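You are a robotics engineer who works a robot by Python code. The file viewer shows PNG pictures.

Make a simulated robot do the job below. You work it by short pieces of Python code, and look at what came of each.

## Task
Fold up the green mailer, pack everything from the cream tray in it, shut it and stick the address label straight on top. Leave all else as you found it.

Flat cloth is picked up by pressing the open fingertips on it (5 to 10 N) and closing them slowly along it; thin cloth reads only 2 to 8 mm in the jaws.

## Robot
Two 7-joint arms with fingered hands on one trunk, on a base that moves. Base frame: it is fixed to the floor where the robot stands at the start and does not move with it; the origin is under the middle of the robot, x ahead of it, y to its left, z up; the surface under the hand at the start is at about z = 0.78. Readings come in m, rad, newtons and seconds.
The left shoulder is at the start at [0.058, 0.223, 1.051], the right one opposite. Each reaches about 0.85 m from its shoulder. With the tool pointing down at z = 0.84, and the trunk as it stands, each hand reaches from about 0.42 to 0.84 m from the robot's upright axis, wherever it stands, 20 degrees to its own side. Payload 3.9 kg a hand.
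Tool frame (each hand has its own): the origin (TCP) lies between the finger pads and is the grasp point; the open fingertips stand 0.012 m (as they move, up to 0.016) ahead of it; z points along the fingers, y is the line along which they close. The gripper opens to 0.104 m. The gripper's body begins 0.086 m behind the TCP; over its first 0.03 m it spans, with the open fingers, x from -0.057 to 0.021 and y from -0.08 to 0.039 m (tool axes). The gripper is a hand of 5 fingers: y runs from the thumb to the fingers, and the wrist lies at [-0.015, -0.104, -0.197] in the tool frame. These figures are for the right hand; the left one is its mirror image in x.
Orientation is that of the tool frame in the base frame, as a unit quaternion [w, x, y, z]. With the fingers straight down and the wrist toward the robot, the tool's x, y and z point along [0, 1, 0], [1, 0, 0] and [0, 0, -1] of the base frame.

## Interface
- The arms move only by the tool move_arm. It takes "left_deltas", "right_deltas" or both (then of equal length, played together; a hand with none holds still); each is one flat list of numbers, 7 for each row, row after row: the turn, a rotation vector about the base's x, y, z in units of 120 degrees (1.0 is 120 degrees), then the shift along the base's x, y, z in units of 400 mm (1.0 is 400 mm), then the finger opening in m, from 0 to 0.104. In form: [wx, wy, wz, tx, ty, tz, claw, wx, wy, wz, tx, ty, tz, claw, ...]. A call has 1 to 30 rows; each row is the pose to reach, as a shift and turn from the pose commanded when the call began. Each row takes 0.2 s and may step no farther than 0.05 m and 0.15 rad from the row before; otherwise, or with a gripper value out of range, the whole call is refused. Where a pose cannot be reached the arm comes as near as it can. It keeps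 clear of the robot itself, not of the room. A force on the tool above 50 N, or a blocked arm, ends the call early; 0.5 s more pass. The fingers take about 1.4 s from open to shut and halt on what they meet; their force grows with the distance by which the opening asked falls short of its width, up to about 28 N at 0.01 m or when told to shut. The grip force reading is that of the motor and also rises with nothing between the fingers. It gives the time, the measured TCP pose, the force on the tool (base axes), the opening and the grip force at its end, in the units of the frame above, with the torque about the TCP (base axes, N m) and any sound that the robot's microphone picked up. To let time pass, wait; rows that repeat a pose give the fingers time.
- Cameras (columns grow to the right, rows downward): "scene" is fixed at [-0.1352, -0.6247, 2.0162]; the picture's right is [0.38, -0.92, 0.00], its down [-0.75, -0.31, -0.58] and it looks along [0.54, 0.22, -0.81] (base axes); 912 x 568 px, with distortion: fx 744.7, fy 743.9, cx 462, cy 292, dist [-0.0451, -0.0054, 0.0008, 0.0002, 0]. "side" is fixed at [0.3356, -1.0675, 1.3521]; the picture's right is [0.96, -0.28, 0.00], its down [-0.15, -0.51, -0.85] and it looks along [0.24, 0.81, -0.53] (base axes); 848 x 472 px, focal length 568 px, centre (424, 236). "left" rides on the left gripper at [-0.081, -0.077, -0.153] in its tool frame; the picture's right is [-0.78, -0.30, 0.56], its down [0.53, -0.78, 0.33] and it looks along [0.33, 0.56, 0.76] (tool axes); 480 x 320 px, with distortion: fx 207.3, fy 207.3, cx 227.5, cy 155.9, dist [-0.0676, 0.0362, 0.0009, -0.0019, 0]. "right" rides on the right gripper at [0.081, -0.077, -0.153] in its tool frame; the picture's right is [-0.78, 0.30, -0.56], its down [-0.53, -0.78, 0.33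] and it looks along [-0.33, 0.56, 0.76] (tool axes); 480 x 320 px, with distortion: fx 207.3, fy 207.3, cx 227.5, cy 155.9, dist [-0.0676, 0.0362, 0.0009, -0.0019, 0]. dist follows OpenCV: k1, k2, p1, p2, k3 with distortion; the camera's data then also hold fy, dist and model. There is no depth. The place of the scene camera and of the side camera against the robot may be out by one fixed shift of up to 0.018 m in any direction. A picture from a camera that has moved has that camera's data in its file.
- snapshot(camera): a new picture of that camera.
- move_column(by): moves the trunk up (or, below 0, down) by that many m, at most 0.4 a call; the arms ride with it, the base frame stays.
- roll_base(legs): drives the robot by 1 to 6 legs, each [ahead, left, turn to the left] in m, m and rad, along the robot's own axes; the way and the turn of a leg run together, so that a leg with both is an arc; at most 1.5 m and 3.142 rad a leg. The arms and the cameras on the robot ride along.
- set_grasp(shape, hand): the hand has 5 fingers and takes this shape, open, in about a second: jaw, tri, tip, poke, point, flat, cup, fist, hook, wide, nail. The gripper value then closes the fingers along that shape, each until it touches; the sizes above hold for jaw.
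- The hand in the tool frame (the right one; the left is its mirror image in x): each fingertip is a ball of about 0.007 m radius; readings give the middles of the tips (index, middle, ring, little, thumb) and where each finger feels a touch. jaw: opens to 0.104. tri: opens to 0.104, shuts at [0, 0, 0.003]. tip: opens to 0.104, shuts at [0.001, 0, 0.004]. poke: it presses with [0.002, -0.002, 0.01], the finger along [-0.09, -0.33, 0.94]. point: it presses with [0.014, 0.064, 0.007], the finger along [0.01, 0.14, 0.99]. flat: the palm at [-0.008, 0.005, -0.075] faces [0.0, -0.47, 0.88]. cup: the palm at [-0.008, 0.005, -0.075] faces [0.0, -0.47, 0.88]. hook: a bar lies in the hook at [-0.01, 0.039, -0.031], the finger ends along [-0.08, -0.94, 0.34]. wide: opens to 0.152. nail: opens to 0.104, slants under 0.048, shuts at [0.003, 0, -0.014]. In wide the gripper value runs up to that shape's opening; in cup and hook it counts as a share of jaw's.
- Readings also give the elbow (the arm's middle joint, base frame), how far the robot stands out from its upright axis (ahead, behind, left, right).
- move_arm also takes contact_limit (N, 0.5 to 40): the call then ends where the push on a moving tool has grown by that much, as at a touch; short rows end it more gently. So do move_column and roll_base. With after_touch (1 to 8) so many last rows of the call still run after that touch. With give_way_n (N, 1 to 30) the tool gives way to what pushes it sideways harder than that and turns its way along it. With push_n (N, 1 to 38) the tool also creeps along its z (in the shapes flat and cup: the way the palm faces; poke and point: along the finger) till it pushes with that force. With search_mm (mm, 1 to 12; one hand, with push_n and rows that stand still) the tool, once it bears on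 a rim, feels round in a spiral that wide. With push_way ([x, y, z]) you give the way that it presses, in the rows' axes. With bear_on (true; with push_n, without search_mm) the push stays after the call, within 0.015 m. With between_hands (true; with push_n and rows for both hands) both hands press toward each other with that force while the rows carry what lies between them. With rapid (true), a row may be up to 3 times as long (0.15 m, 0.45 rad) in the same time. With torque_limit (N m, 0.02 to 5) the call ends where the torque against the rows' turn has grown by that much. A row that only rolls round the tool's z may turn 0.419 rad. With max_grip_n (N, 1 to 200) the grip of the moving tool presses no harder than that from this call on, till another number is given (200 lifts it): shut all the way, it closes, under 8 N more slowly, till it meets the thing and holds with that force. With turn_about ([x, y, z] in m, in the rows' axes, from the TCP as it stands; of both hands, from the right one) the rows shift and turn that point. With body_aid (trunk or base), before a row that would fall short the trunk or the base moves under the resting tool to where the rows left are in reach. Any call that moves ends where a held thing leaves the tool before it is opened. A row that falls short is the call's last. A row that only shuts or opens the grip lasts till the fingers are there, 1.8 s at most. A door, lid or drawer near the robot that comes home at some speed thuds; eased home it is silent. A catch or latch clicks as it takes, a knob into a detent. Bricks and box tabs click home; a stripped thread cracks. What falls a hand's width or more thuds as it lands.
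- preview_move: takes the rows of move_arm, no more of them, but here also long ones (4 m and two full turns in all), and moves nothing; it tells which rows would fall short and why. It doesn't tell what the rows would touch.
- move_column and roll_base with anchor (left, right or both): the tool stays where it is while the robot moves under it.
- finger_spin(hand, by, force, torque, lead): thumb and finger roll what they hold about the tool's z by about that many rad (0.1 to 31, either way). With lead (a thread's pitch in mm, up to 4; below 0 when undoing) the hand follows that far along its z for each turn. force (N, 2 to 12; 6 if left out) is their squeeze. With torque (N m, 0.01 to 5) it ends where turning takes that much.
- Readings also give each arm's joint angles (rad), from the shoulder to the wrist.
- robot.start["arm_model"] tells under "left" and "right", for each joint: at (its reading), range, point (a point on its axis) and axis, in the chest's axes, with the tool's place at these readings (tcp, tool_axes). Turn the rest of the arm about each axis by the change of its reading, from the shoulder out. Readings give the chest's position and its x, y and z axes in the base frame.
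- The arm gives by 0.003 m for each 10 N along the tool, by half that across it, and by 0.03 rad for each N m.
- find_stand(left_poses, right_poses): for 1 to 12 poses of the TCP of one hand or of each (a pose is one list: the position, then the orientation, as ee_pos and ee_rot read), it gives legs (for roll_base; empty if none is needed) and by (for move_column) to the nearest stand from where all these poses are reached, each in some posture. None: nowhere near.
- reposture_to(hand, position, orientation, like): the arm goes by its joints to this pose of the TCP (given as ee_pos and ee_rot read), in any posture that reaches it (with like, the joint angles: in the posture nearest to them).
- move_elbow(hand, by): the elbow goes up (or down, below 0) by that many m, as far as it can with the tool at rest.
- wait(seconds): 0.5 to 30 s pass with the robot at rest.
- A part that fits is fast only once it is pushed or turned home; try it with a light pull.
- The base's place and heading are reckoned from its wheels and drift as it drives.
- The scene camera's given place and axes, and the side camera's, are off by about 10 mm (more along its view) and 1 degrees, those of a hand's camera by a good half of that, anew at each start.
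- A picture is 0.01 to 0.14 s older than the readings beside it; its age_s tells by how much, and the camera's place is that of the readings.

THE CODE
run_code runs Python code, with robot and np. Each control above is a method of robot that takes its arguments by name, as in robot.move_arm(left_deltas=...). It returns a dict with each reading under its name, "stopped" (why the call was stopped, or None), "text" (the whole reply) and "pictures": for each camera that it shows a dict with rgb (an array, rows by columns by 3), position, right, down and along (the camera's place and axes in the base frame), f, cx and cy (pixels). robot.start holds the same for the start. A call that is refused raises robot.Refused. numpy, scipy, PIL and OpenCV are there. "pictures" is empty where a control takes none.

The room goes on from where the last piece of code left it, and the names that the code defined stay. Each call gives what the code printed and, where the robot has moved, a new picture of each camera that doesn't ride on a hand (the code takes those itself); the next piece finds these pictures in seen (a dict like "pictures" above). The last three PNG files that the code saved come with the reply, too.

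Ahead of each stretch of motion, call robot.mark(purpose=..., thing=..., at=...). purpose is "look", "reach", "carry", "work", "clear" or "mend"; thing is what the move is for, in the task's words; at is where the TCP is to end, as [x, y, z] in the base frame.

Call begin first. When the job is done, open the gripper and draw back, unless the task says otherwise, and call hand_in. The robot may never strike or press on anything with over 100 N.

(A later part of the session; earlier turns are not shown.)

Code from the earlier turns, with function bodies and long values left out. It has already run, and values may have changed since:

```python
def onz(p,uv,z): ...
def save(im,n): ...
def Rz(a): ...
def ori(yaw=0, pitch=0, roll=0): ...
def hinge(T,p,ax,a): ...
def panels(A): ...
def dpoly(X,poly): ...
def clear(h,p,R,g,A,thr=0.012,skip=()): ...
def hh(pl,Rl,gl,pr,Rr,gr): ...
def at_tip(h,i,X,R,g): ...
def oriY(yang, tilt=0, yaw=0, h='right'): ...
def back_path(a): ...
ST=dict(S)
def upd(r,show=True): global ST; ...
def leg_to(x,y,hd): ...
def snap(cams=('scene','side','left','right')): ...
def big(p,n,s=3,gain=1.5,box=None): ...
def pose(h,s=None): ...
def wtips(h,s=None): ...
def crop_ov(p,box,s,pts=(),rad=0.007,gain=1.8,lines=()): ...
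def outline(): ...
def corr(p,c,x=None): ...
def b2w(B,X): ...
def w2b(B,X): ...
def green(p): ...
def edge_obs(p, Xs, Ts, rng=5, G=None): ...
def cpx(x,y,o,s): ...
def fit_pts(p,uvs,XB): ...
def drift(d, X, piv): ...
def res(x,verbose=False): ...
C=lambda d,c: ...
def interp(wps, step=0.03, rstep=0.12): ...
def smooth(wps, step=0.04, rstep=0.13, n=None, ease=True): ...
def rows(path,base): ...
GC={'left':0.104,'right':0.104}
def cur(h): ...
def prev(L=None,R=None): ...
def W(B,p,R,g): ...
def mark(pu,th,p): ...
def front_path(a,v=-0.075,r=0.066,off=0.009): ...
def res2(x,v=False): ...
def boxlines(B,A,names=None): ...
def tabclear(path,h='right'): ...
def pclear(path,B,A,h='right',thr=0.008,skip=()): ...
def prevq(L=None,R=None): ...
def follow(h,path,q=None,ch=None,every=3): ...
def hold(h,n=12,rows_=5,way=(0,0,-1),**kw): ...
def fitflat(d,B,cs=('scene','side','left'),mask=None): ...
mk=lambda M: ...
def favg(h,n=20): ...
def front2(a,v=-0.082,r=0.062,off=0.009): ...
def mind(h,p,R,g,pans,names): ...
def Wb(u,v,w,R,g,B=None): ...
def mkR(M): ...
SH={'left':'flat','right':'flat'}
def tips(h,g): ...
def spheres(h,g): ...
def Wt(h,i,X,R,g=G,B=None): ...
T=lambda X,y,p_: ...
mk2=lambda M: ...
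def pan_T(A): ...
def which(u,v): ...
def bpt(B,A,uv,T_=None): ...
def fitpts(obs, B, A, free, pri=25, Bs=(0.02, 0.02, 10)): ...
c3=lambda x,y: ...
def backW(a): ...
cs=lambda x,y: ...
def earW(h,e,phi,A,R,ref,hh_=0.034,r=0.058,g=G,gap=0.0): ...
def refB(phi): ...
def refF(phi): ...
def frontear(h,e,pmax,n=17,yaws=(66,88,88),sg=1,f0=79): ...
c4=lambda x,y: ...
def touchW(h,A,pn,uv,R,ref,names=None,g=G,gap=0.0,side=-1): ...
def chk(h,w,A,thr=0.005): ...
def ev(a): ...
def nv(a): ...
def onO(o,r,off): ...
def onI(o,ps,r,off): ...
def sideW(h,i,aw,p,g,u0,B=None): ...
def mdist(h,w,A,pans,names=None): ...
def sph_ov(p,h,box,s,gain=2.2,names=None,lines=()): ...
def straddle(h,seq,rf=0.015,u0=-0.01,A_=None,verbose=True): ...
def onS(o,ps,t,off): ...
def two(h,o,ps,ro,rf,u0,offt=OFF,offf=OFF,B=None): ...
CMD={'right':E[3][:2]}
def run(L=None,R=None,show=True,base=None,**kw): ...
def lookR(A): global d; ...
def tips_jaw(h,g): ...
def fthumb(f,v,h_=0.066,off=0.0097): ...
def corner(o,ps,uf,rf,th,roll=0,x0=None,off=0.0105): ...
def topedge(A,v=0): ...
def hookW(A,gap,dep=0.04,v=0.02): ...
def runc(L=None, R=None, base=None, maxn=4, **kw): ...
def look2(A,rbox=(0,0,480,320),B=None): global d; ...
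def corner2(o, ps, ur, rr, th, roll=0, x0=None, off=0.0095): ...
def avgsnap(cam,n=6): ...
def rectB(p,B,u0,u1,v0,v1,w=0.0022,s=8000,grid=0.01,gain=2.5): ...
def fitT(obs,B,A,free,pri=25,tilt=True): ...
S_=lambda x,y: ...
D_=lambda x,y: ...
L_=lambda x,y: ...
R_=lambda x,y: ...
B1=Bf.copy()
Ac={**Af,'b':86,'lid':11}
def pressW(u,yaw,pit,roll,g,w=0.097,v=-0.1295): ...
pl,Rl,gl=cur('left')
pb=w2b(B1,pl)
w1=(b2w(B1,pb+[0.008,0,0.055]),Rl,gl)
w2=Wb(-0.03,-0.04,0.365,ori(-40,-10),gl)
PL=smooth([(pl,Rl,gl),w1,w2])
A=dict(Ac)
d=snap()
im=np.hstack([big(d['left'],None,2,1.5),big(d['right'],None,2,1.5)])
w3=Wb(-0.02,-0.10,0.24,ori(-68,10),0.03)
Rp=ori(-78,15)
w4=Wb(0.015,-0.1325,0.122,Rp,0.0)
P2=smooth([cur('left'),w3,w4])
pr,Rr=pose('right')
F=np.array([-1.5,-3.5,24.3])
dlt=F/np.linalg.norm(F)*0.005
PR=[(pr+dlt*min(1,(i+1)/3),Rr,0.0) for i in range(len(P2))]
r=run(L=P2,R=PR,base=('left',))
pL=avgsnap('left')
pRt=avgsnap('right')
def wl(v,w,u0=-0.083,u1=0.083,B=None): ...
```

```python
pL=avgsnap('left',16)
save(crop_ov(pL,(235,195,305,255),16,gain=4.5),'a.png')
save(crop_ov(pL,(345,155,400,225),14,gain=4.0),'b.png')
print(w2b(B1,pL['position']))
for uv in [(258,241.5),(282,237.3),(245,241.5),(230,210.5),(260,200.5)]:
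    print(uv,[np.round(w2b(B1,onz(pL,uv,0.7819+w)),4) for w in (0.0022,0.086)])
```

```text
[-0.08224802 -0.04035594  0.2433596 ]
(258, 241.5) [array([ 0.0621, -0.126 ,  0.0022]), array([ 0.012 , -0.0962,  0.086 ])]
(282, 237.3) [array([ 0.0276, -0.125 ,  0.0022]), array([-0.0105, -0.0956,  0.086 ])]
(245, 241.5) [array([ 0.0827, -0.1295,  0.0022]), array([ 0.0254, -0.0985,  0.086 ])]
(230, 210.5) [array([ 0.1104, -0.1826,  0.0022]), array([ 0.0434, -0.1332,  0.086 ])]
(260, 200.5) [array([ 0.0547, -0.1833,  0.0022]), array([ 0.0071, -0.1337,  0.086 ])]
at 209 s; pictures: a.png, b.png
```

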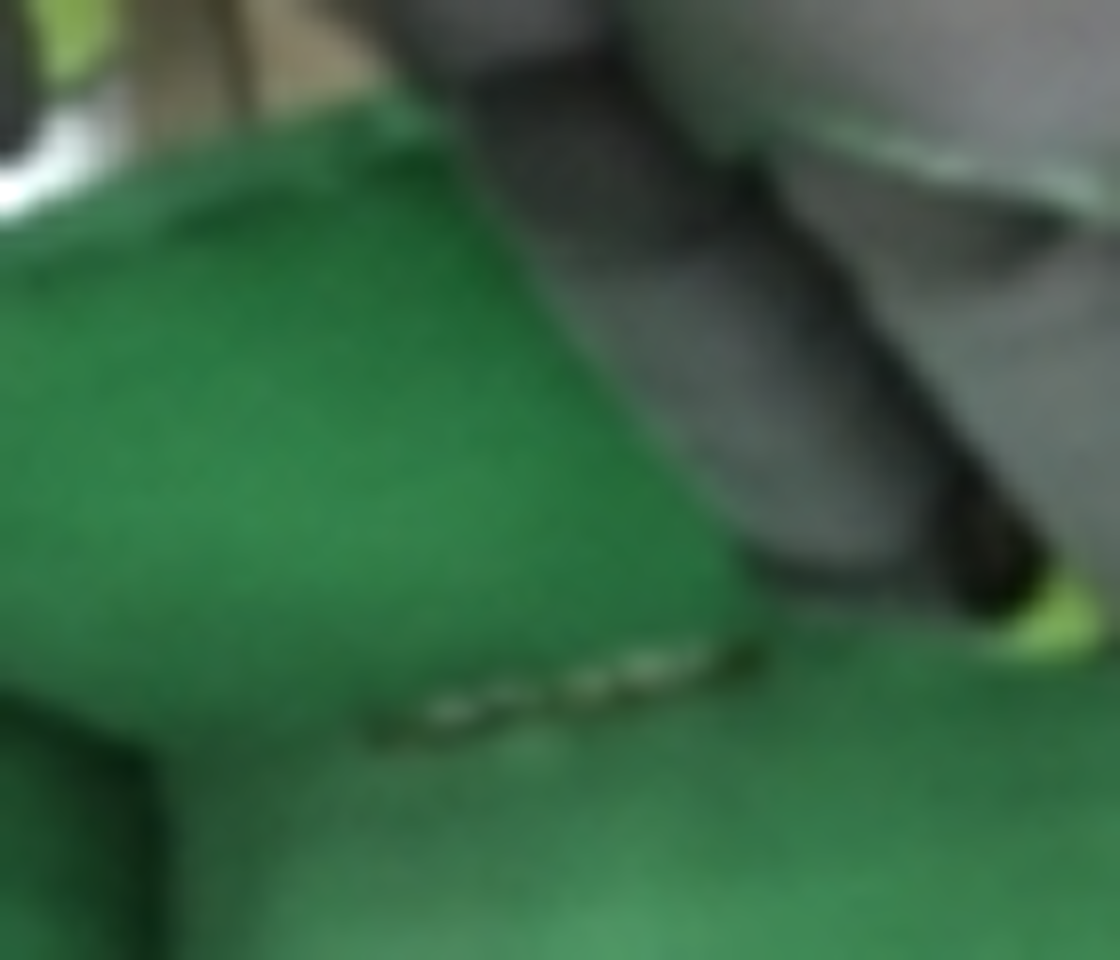

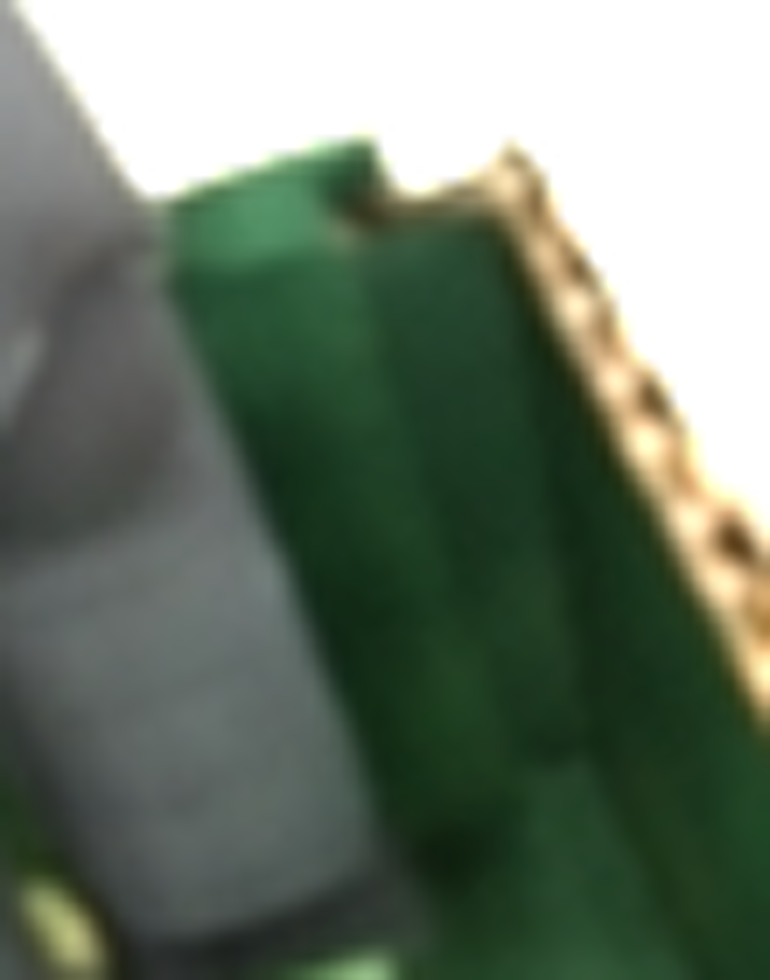

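```python
w5=Wb(0.016,-0.1305,0.104,Rp,0.0); w6=Wb(0.016,-0.1305,0.088,Rp,0.0)
mark('work','right side wall of the green mailer',w6[0])
r=run(L=interp([cur('left'),w5,w6],step=0.006),base='cmd',contact_limit=6)
print(np.round(w2b(B1,pose('left')[0]),4))
if r['stopped']:
    r=hold('left',28,8)
    print(np.round(w2b(B1,pose('left')[0]),4)); print(r['text'])
pL=avgsnap('left',10)
big(pL,'a.png',3,2.5)
```

```text
t 210.8 stopped: stopped in row 6 (left hand): the force on the tool changed by as much as was asked; the commanded pose now lies on the row's line, as far along as the tool got
  left [0.3104, -0.6967, 0.8785] F [-0.4, 0.2, 0.9] M [0.0, 0.01, -0.01] g 0.0001 21.3 el [0.2403, -0.2625, 1.0541]
  right [0.2414, -0.6774, 0.7924] F [0.5, 0.0, 2.0] M [-0.1, 0.11, 0.02] g 0.0082 28.3 el [-0.058, -0.9186, 0.9908]
  | right_touch: [[0.005, 0.0069, 0.0018], [-0.0098, 0.0045, 0.0016], [-0.0272, 0.0017, -0.0012], [-0.042, 0.0014, -0.0137], [0.0007, -0.0035, 0.0023]]
  | left joints allow a turn about the tool's z of: [1.745, -3.491]
  | stopped in row 6 (left hand): the force on the tool changed by as much as was asked; the commanded pose now lies on the row's line, as far along as the tool got
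[ 0.0172 -0.13    0.0966]
t 212.7 stopped: None
  left [0.3118, -0.6988, 0.875] F [-0.9, 2.9, 27.2] M [-0.09, -0.04, 0.03] g 0.0001 5.0 el [0.241, -0.2643, 1.0492]
  right [0.2411, -0.6775, 0.7923] F [3.8, -2.6, 0.1] M [-0.02, 0.07, 0.01] g 0.0082 28.0 el [-0.0556, -0.9188, 0.9897]
  | left_touch: [[-0.0056, 0.0002, 0.0043], [0.0069, 0.0016, 0.0059], -, -, -]
  | right_touch: [[0.0047, 0.0072, 0.0017], [-0.0096, 0.0044, 0.0017], [-0.0256, 0.0017, 0.0], -, [0.0015, -0.0031, 0.0025]]
  | left joints allow a turn about the tool's z of: [1.571, -2.443]
[ 0.0192 -0.1315  0.0931]
time: 212.7
left_ee_pos: [0.3118, -0.6988, 0.875]
left_ee_rot: [0.139, 0.989, -0.058, -0.005]
left_contact_force: [-0.9, 2.9, 27.2]
left_mean force: [-0.51, 1.75, 19.84]
left_still pressing with: 28
left_moment: [-0.09, -0.04, 0.03]
left_grip_width: 0.0001
left_grasp_force: 5.0
left_shape: jaw
left_fingertips: [[-0.0078, 0.0039, 0.0049], [0.0107, -0.0024, 0.0021], [0.0274, -0.0002, 0.001], [0.0416, 0.0021, -0.0118], [0.0012, -0.0018, 0.0015]]
left_touch: [[-0.0056, 0.0002, 0.0043], [0.0069, 0.0016, 0.0059], -, -, -]
left_joint angles: [1.04, 0.333, -1.292, 1.405, 1.539, -0.735, -0.634]
left_elbow: [0.241, -0.2643, 1.0492]
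right_ee_pos: [0.2411, -0.6775, 0.7923]
right_ee_rot: [0.014, 0.097, 0.991, 0.096]
right_contact_force: [3.8, -2.6, 0.1]
right_mean force: [2.86, -0.95, 0.57]
right_moment: [-0.02, 0.07, 0.01]
right_grip_width: 0.0082
right_grasp_force: 28.0
right_shape: jaw
right_fingertips: [[0.0044, 0.0109, 0.0024], [-0.011, 0.0087, 0.0031], [-0.0265, 0.0061, -0.0001], [-0.0436, 0.0069, -0.0115], [0.0021, -0.0085, 0.0004]]
right_touch: [[0.0047, 0.0072, 0.0017], [-0.0096, 0.0044, 0.0017], [-0.0256, 0.0017, 0.0], -, [0.0015, -0.0031, 0.0025]]
right_joint angles: [0.625, 0.627, -0.899, 1.55, 1.6, -1.114, -1.183]
right_elbow: [-0.0556, -0.9188, 0.9897]
left joints allow a turn about the tool's z of: [1.571, -2.443]
trunk travel left (down, up): [-0.324, 0.068]
robot x, y, heading: [-0.1251, -0.4846, -0.272]
stands out: [0.536, 0.353, 0.386, 0.483]
chest position: [-0.1474, -0.4765, 1.2106]
chest axes: [[0.9612, -0.2752, -0.0171], [0.2753, 0.9614, 0.0], [0.0164, -0.0047, 0.9999]]
at 213 s; pictures: scene, side, a.png
```

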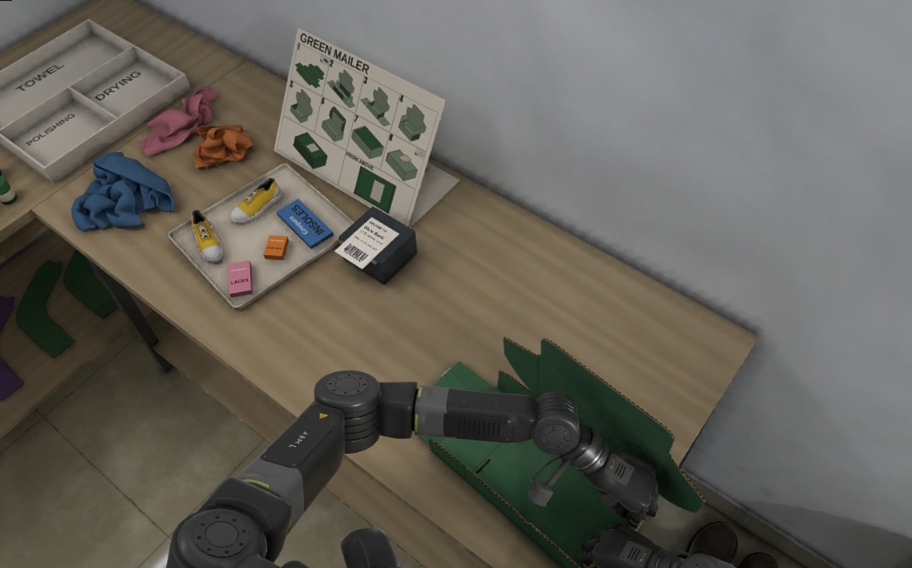

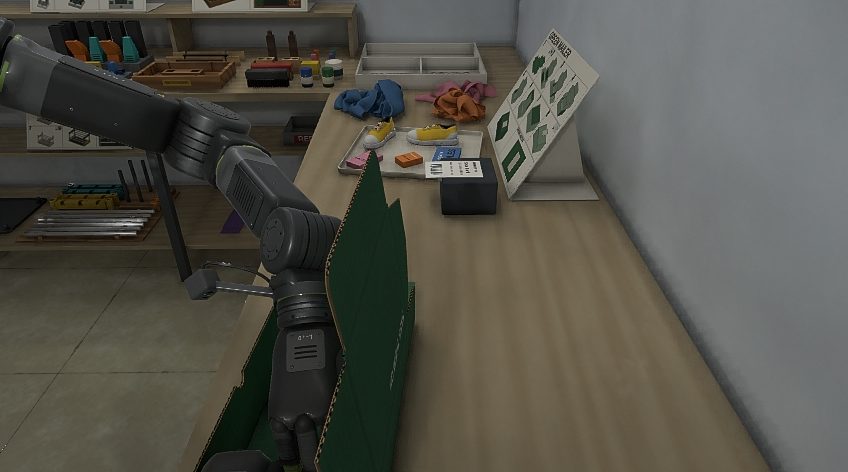

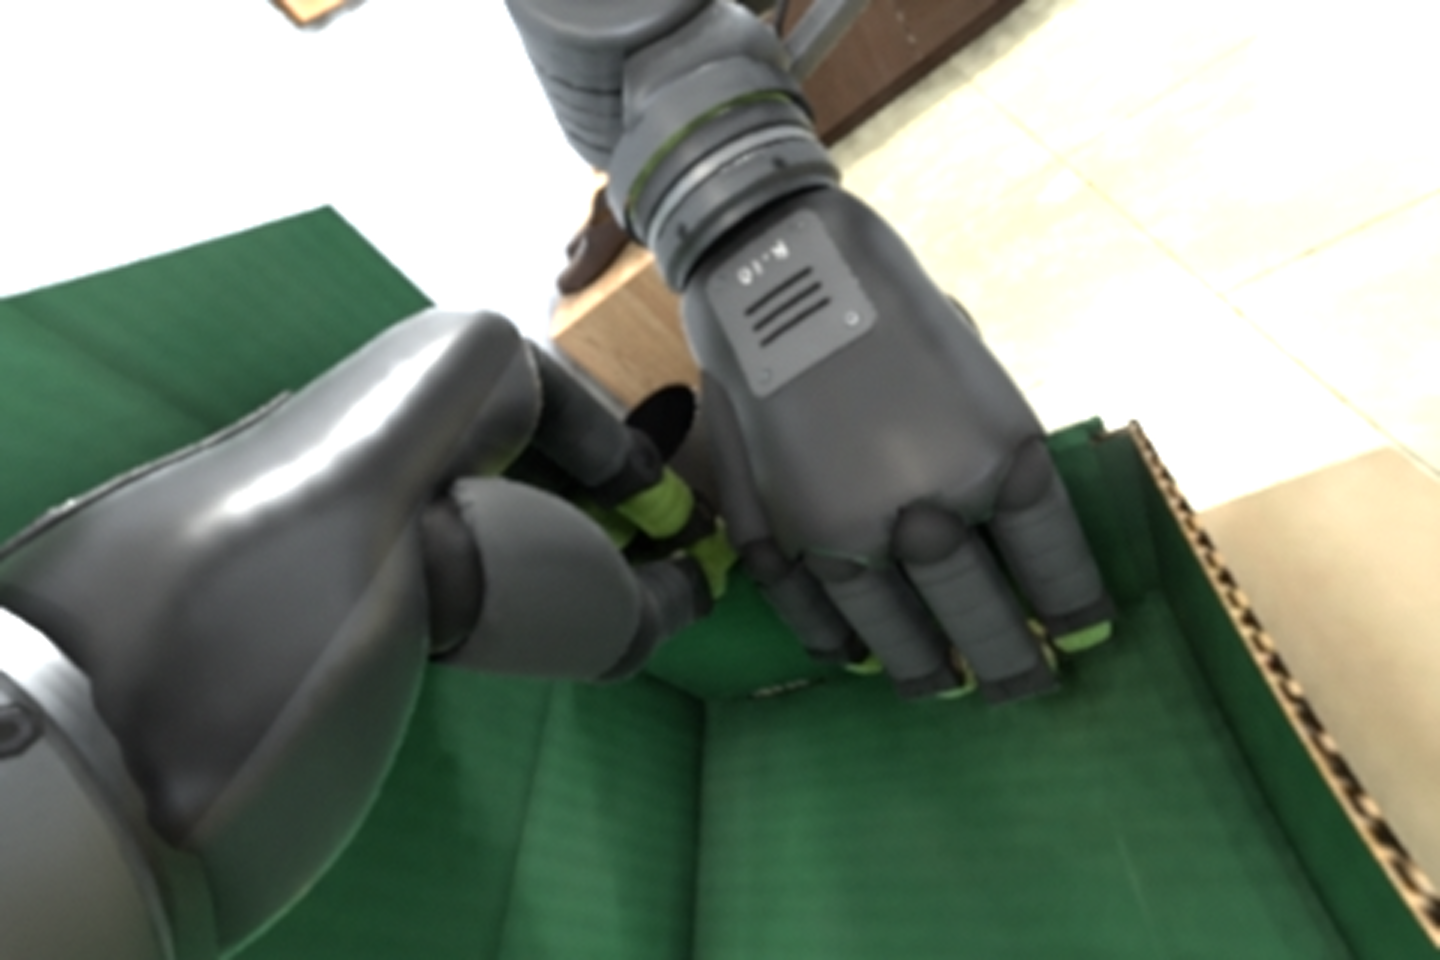

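```python
pL2=avgsnap('left',24)
a=crop_ov(pL,(225,205,295,250),14,gain=5)
pL0=None
b=crop_ov(pL2,(225,205,295,250),14,gain=5)
save(b,'a.png')
pR2=avgsnap('right',16)
save(crop_ov(pR2,(180,95,310,225),8,gain=3),'b.png')
save(crop_ov(pL2,(340,130,400,220),10,gain=4.0),'c.png')
print(w2b(B1,pL2['position']))
for uv in [(248,232),(274,227),(235,233.5),(383,198)]:
    print(uv,[np.round(w2b(B1,onz(pL2,uv,0.7819+w)),4) for w in (0.0022,)])
```

```text
[-0.07908409 -0.03690116  0.21346064]
(248, 232) [array([ 0.0647, -0.1315,  0.0022])]
(274, 227) [array([ 0.0285, -0.1296,  0.0022])]
(235, 233.5) [array([ 0.085 , -0.1338,  0.0022])]
(383, 198) [array([-0.0829, -0.1302,  0.0022])]
at 213 s; pictures: a.png, b.png, c.png
```

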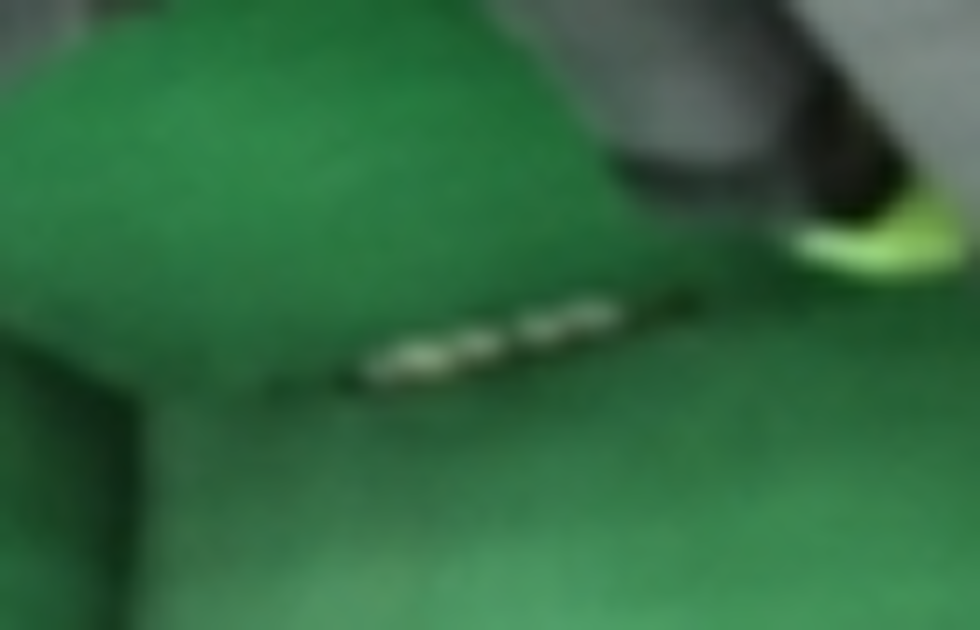

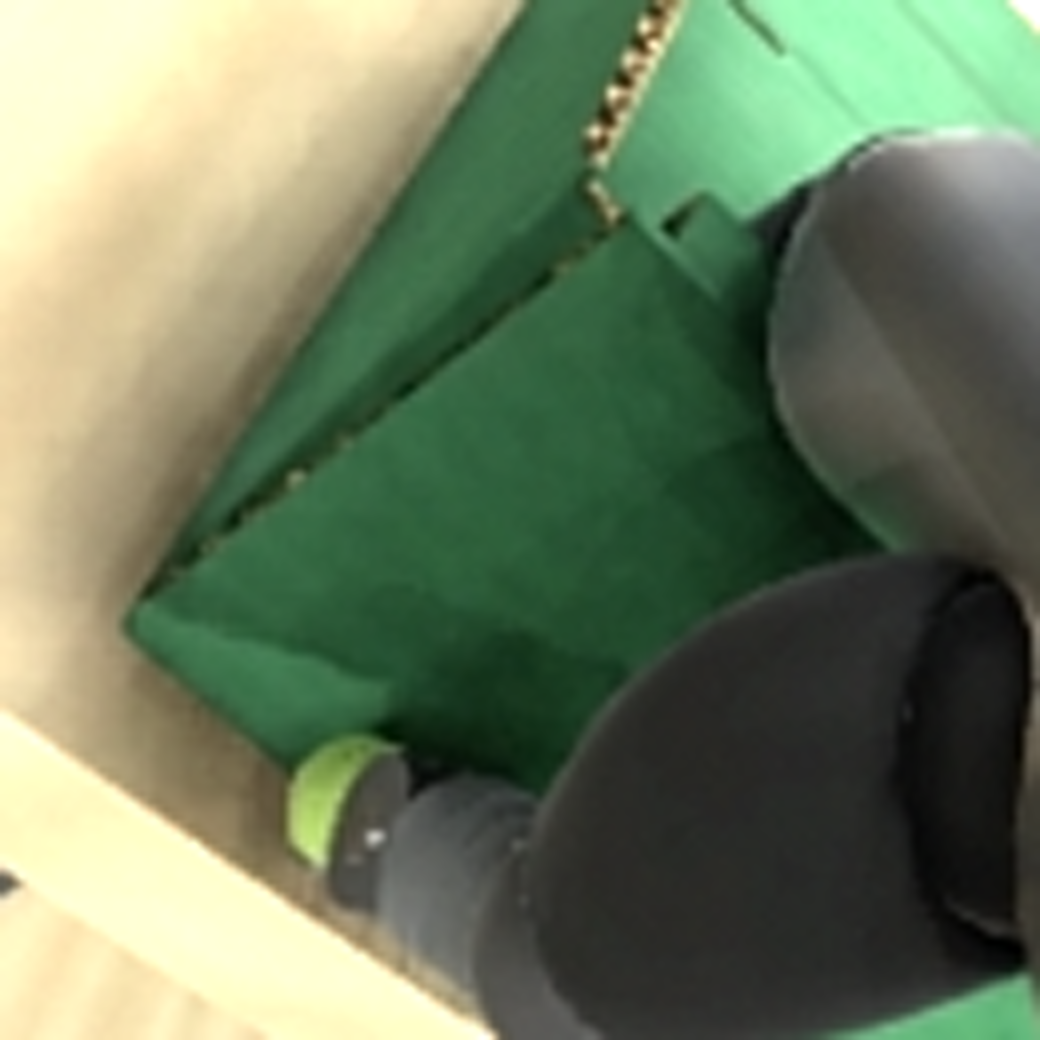

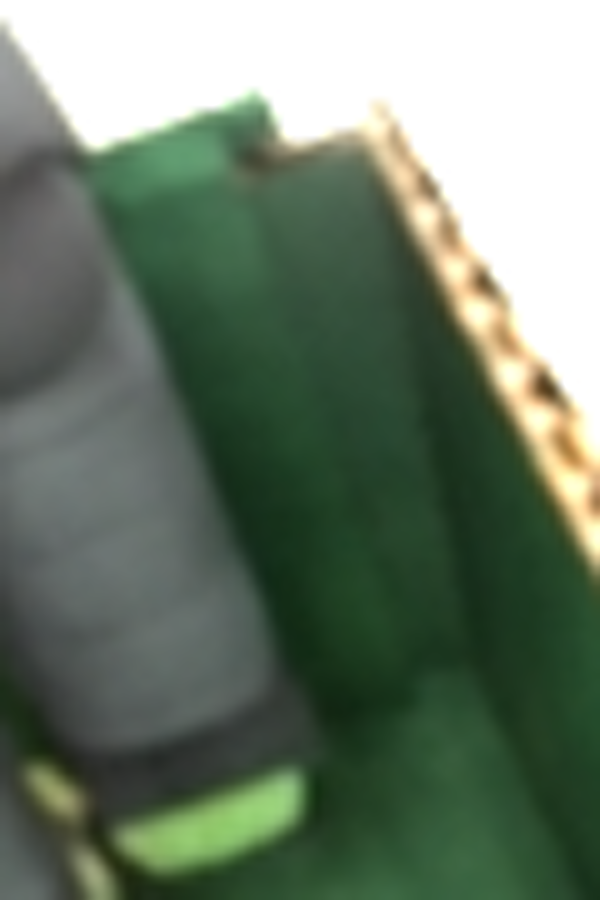

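```python
pr,Rr=pose('right')
r=run(R=[(pr,Rr,0.0)]*5,max_grip_n=8); CMD['right']=None
print(np.round(w2b(B1,pose('left')[0]),4)); print(r['left_fingertips'],r['right_fingertips'])
pL3=avgsnap('left',16)
save(crop_ov(pL3,(225,205,295,250),14,gain=5),'a.png')
pR3=avgsnap('right',10)
save(crop_ov(pR3,(180,95,310,225),6,gain=3),'b.png')
```

```text
t 213.9 stopped: None
  left [0.3118, -0.6987, 0.874] F [-0.5, 2.8, 26.1] M [-0.07, -0.04, 0.02] g 0.0001 5.0 el [0.241, -0.2643, 1.0492]
  right [0.241, -0.6771, 0.7923] F [3.5, -1.7, 1.4] M [-0.01, 0.02, -0.03] g 0.0103 8.2 el [-0.0556, -0.9188, 0.9897]
  | left_touch: [[-0.0053, 0.0005, 0.0056], [0.0068, 0.0014, 0.0047], -, -, -]
  | right_touch: [[0.0071, 0.0066, 0.003], [-0.0091, 0.0038, 0.0019], [-0.0269, 0.0015, -0.0009], -, [0.0009, -0.0052, 0.003]]
  | right joints allow a turn about the tool's z of: [2.793, -1.047]
[ 0.0191 -0.1314  0.0921]
[[-0.0078, 0.0039, 0.0049], [0.0107, -0.0024, 0.0021], [0.0274, -0.0002, 0.001], [0.0416, 0.0021, -0.0118], [-0.0002, -0.0035, 0.0023]] [[0.0069, 0.0103, 0.0025], [-0.011, 0.0087, 0.0031], [-0.0273, 0.0071, 0.0004], [-0.0424, 0.0079, -0.0124], [0.0012, -0.009, 0.002]]
at 214 s; pictures: scene, side, a.png, b.png
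```

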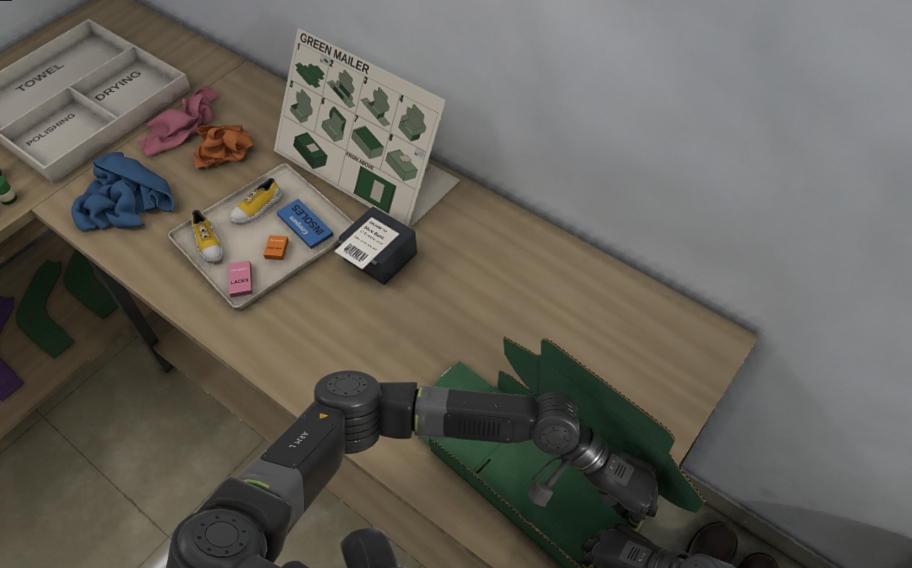

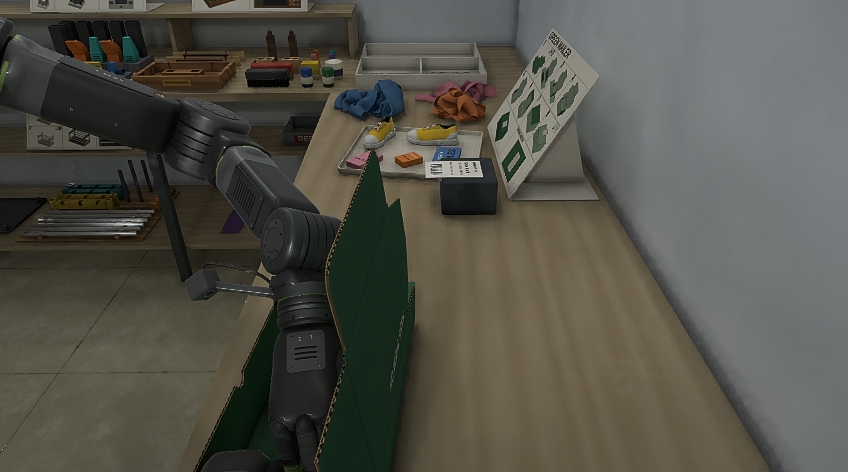

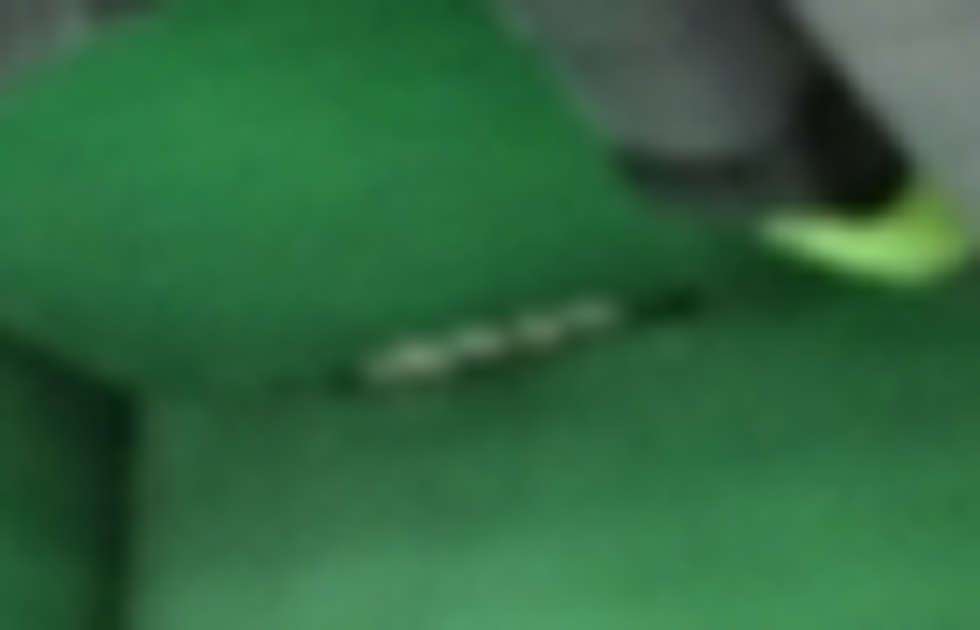

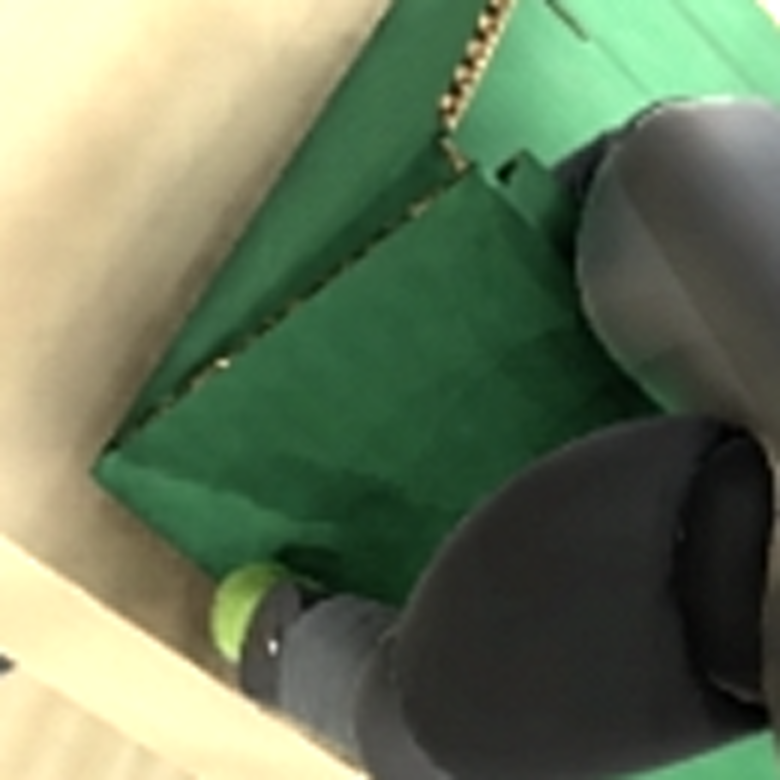

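```python
pl,Rl,gl=cur('left'); vv=Rz(-21)@np.array([0,1.,0])
P=[(pl+vv*0.0045*min(1,(i+1)/4),Rl,0.0) for i in range(8)]
mark('work','right side wall of the green mailer',P[-1][0])
r=run(L=P,push_n=36,bear_on=True,push_way=[0,0,-1]); CMD['left']=None
print(np.round(w2b(B1,pose('left')[0]),4)); print(r['left_fingertips'])
pL3=avgsnap('left',16)
save(crop_ov(pL3,(225,205,295,250),14,gain=5),'a.png')
pR3=avgsnap('right',10)
save(crop_ov(pR3,(180,95,310,225),6,gain=3),'b.png')
```

```text
t 215.8 stopped: None
  left [0.312, -0.6966, 0.8725] F [-1.8, -0.7, 36.5] M [-0.18, 0.13, 0.04] g 0.0001 5.1 el [0.2411, -0.2583, 1.0463]
  right [0.24, -0.6787, 0.7935] F [2.3, -1.2, -0.2] M [-0.12, 0.06, 0.02] g 0.0102 7.5 el [-0.0556, -0.9188, 0.9897]
  | left_touch: [[-0.0059, 0.0017, 0.0068], [0.0071, 0.0011, 0.0052], -, -, -]
  | right_touch: [[0.0076, 0.0076, 0.0017], [-0.0099, 0.0039, 0.003], [-0.0262, 0.0022, -0.0012], -, [0.0013, -0.0043, 0.0028]]
  | left joints allow a turn about the tool's z of: [1.571, -2.443]
  | heard: click, click
[ 0.0186 -0.1294  0.0906]
[[-0.0078, 0.0039, 0.0049], [0.0107, -0.0024, 0.0021], [0.0274, -0.0002, 0.001], [0.0416, 0.0021, -0.0118], [-0.0002, -0.0035, 0.0023]]
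at 216 s; pictures: scene, side, a.png, b.png
```

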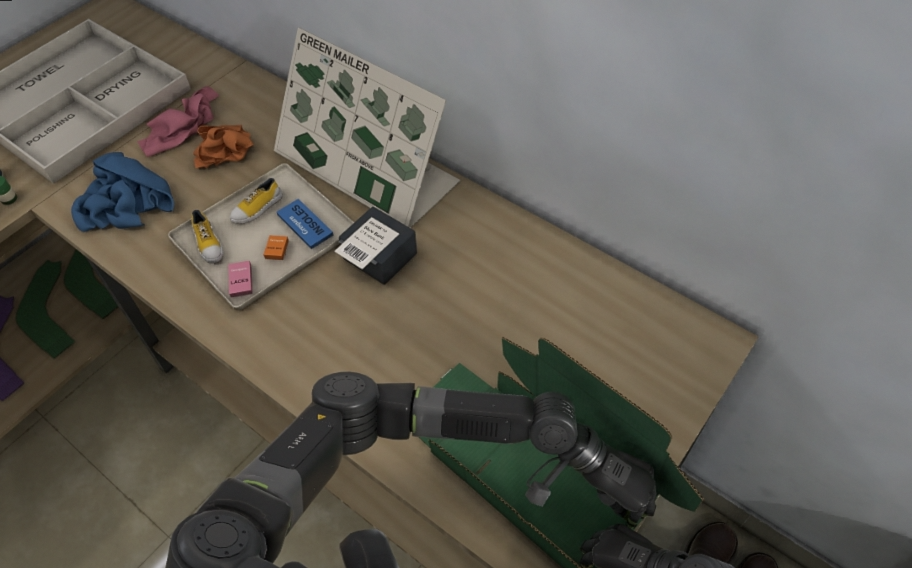

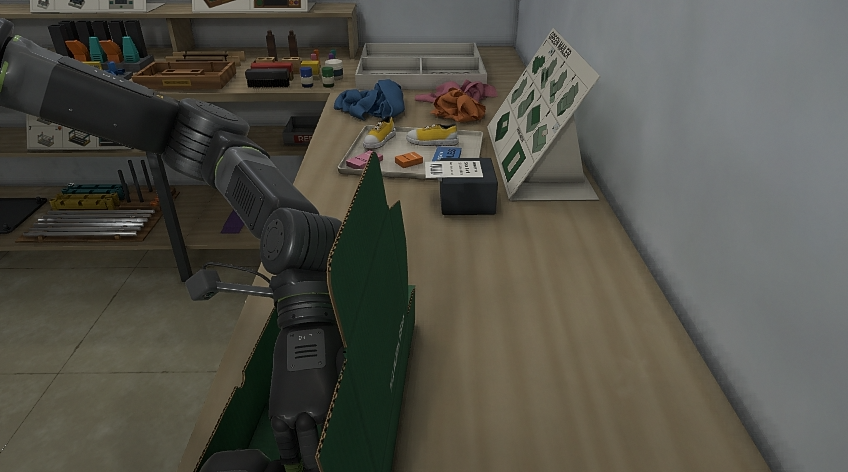

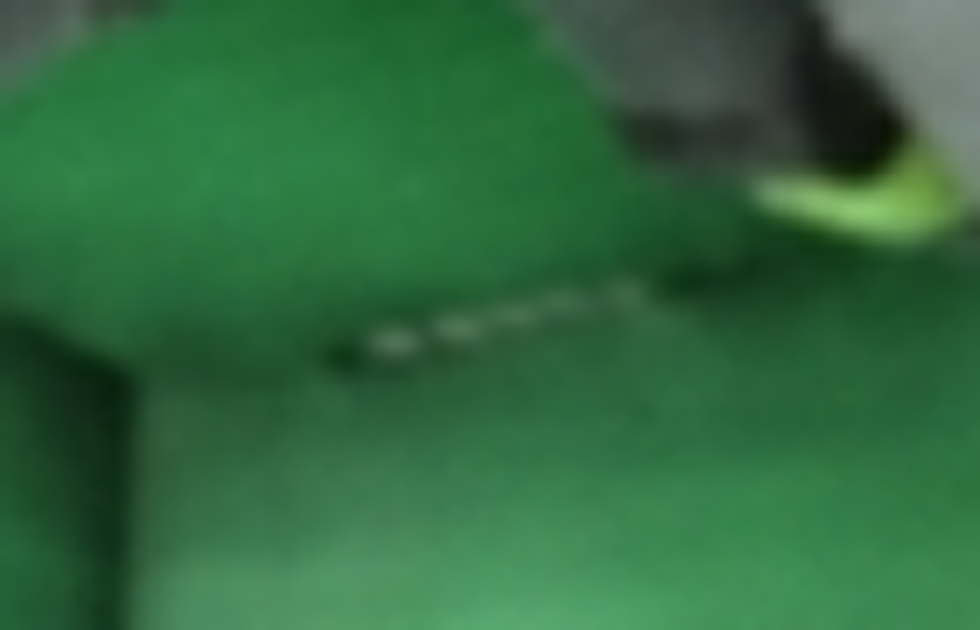

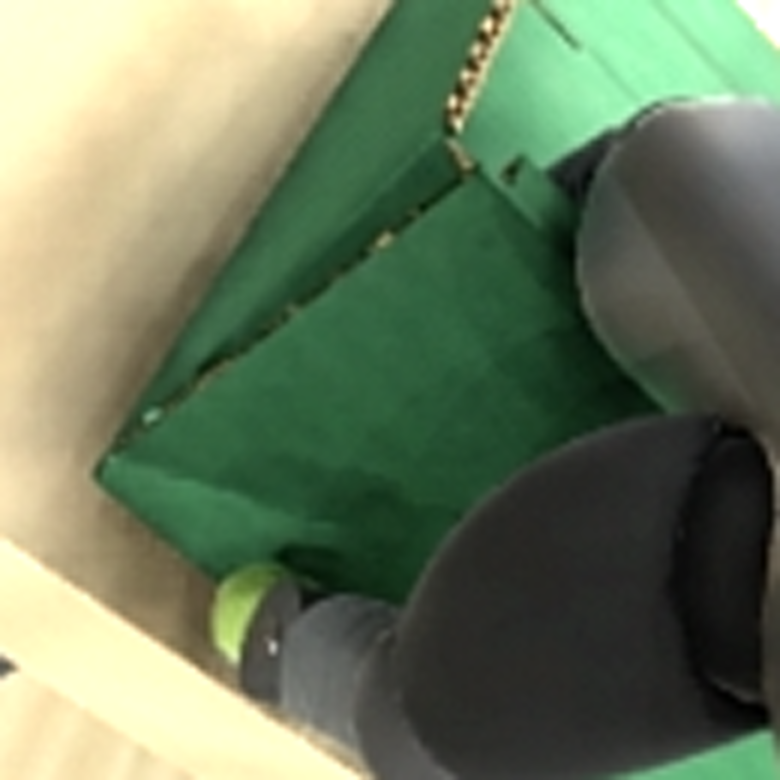

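```python
ps=avgsnap('scene',6); pd=avgsnap('side',6); pR=avgsnap('right',4); pL=avgsnap('left',4)
Bt=B1.copy(); Bt[2]=-20.5; Bt[:2]=b2w(B1,[0.004,-0.002,0])[:2]
A=dict(Ac);A['b']=88;A['lid']=1
save(crop_ov(ps,(390,310,730,568),4,(),gain=2,lines=boxlines(Bt,A)),'a.png')
save(crop_ov(pd,(170,130,450,472),3.5,(),gain=2,lines=boxlines(Bt,A)),'b.png')
save(crop_ov(pR,(100,0,480,320),3.5,(),gain=2,lines=boxlines(Bt,A)),'c.png')
```

```text
at 216 s; pictures: a.png, b.png, c.png
```

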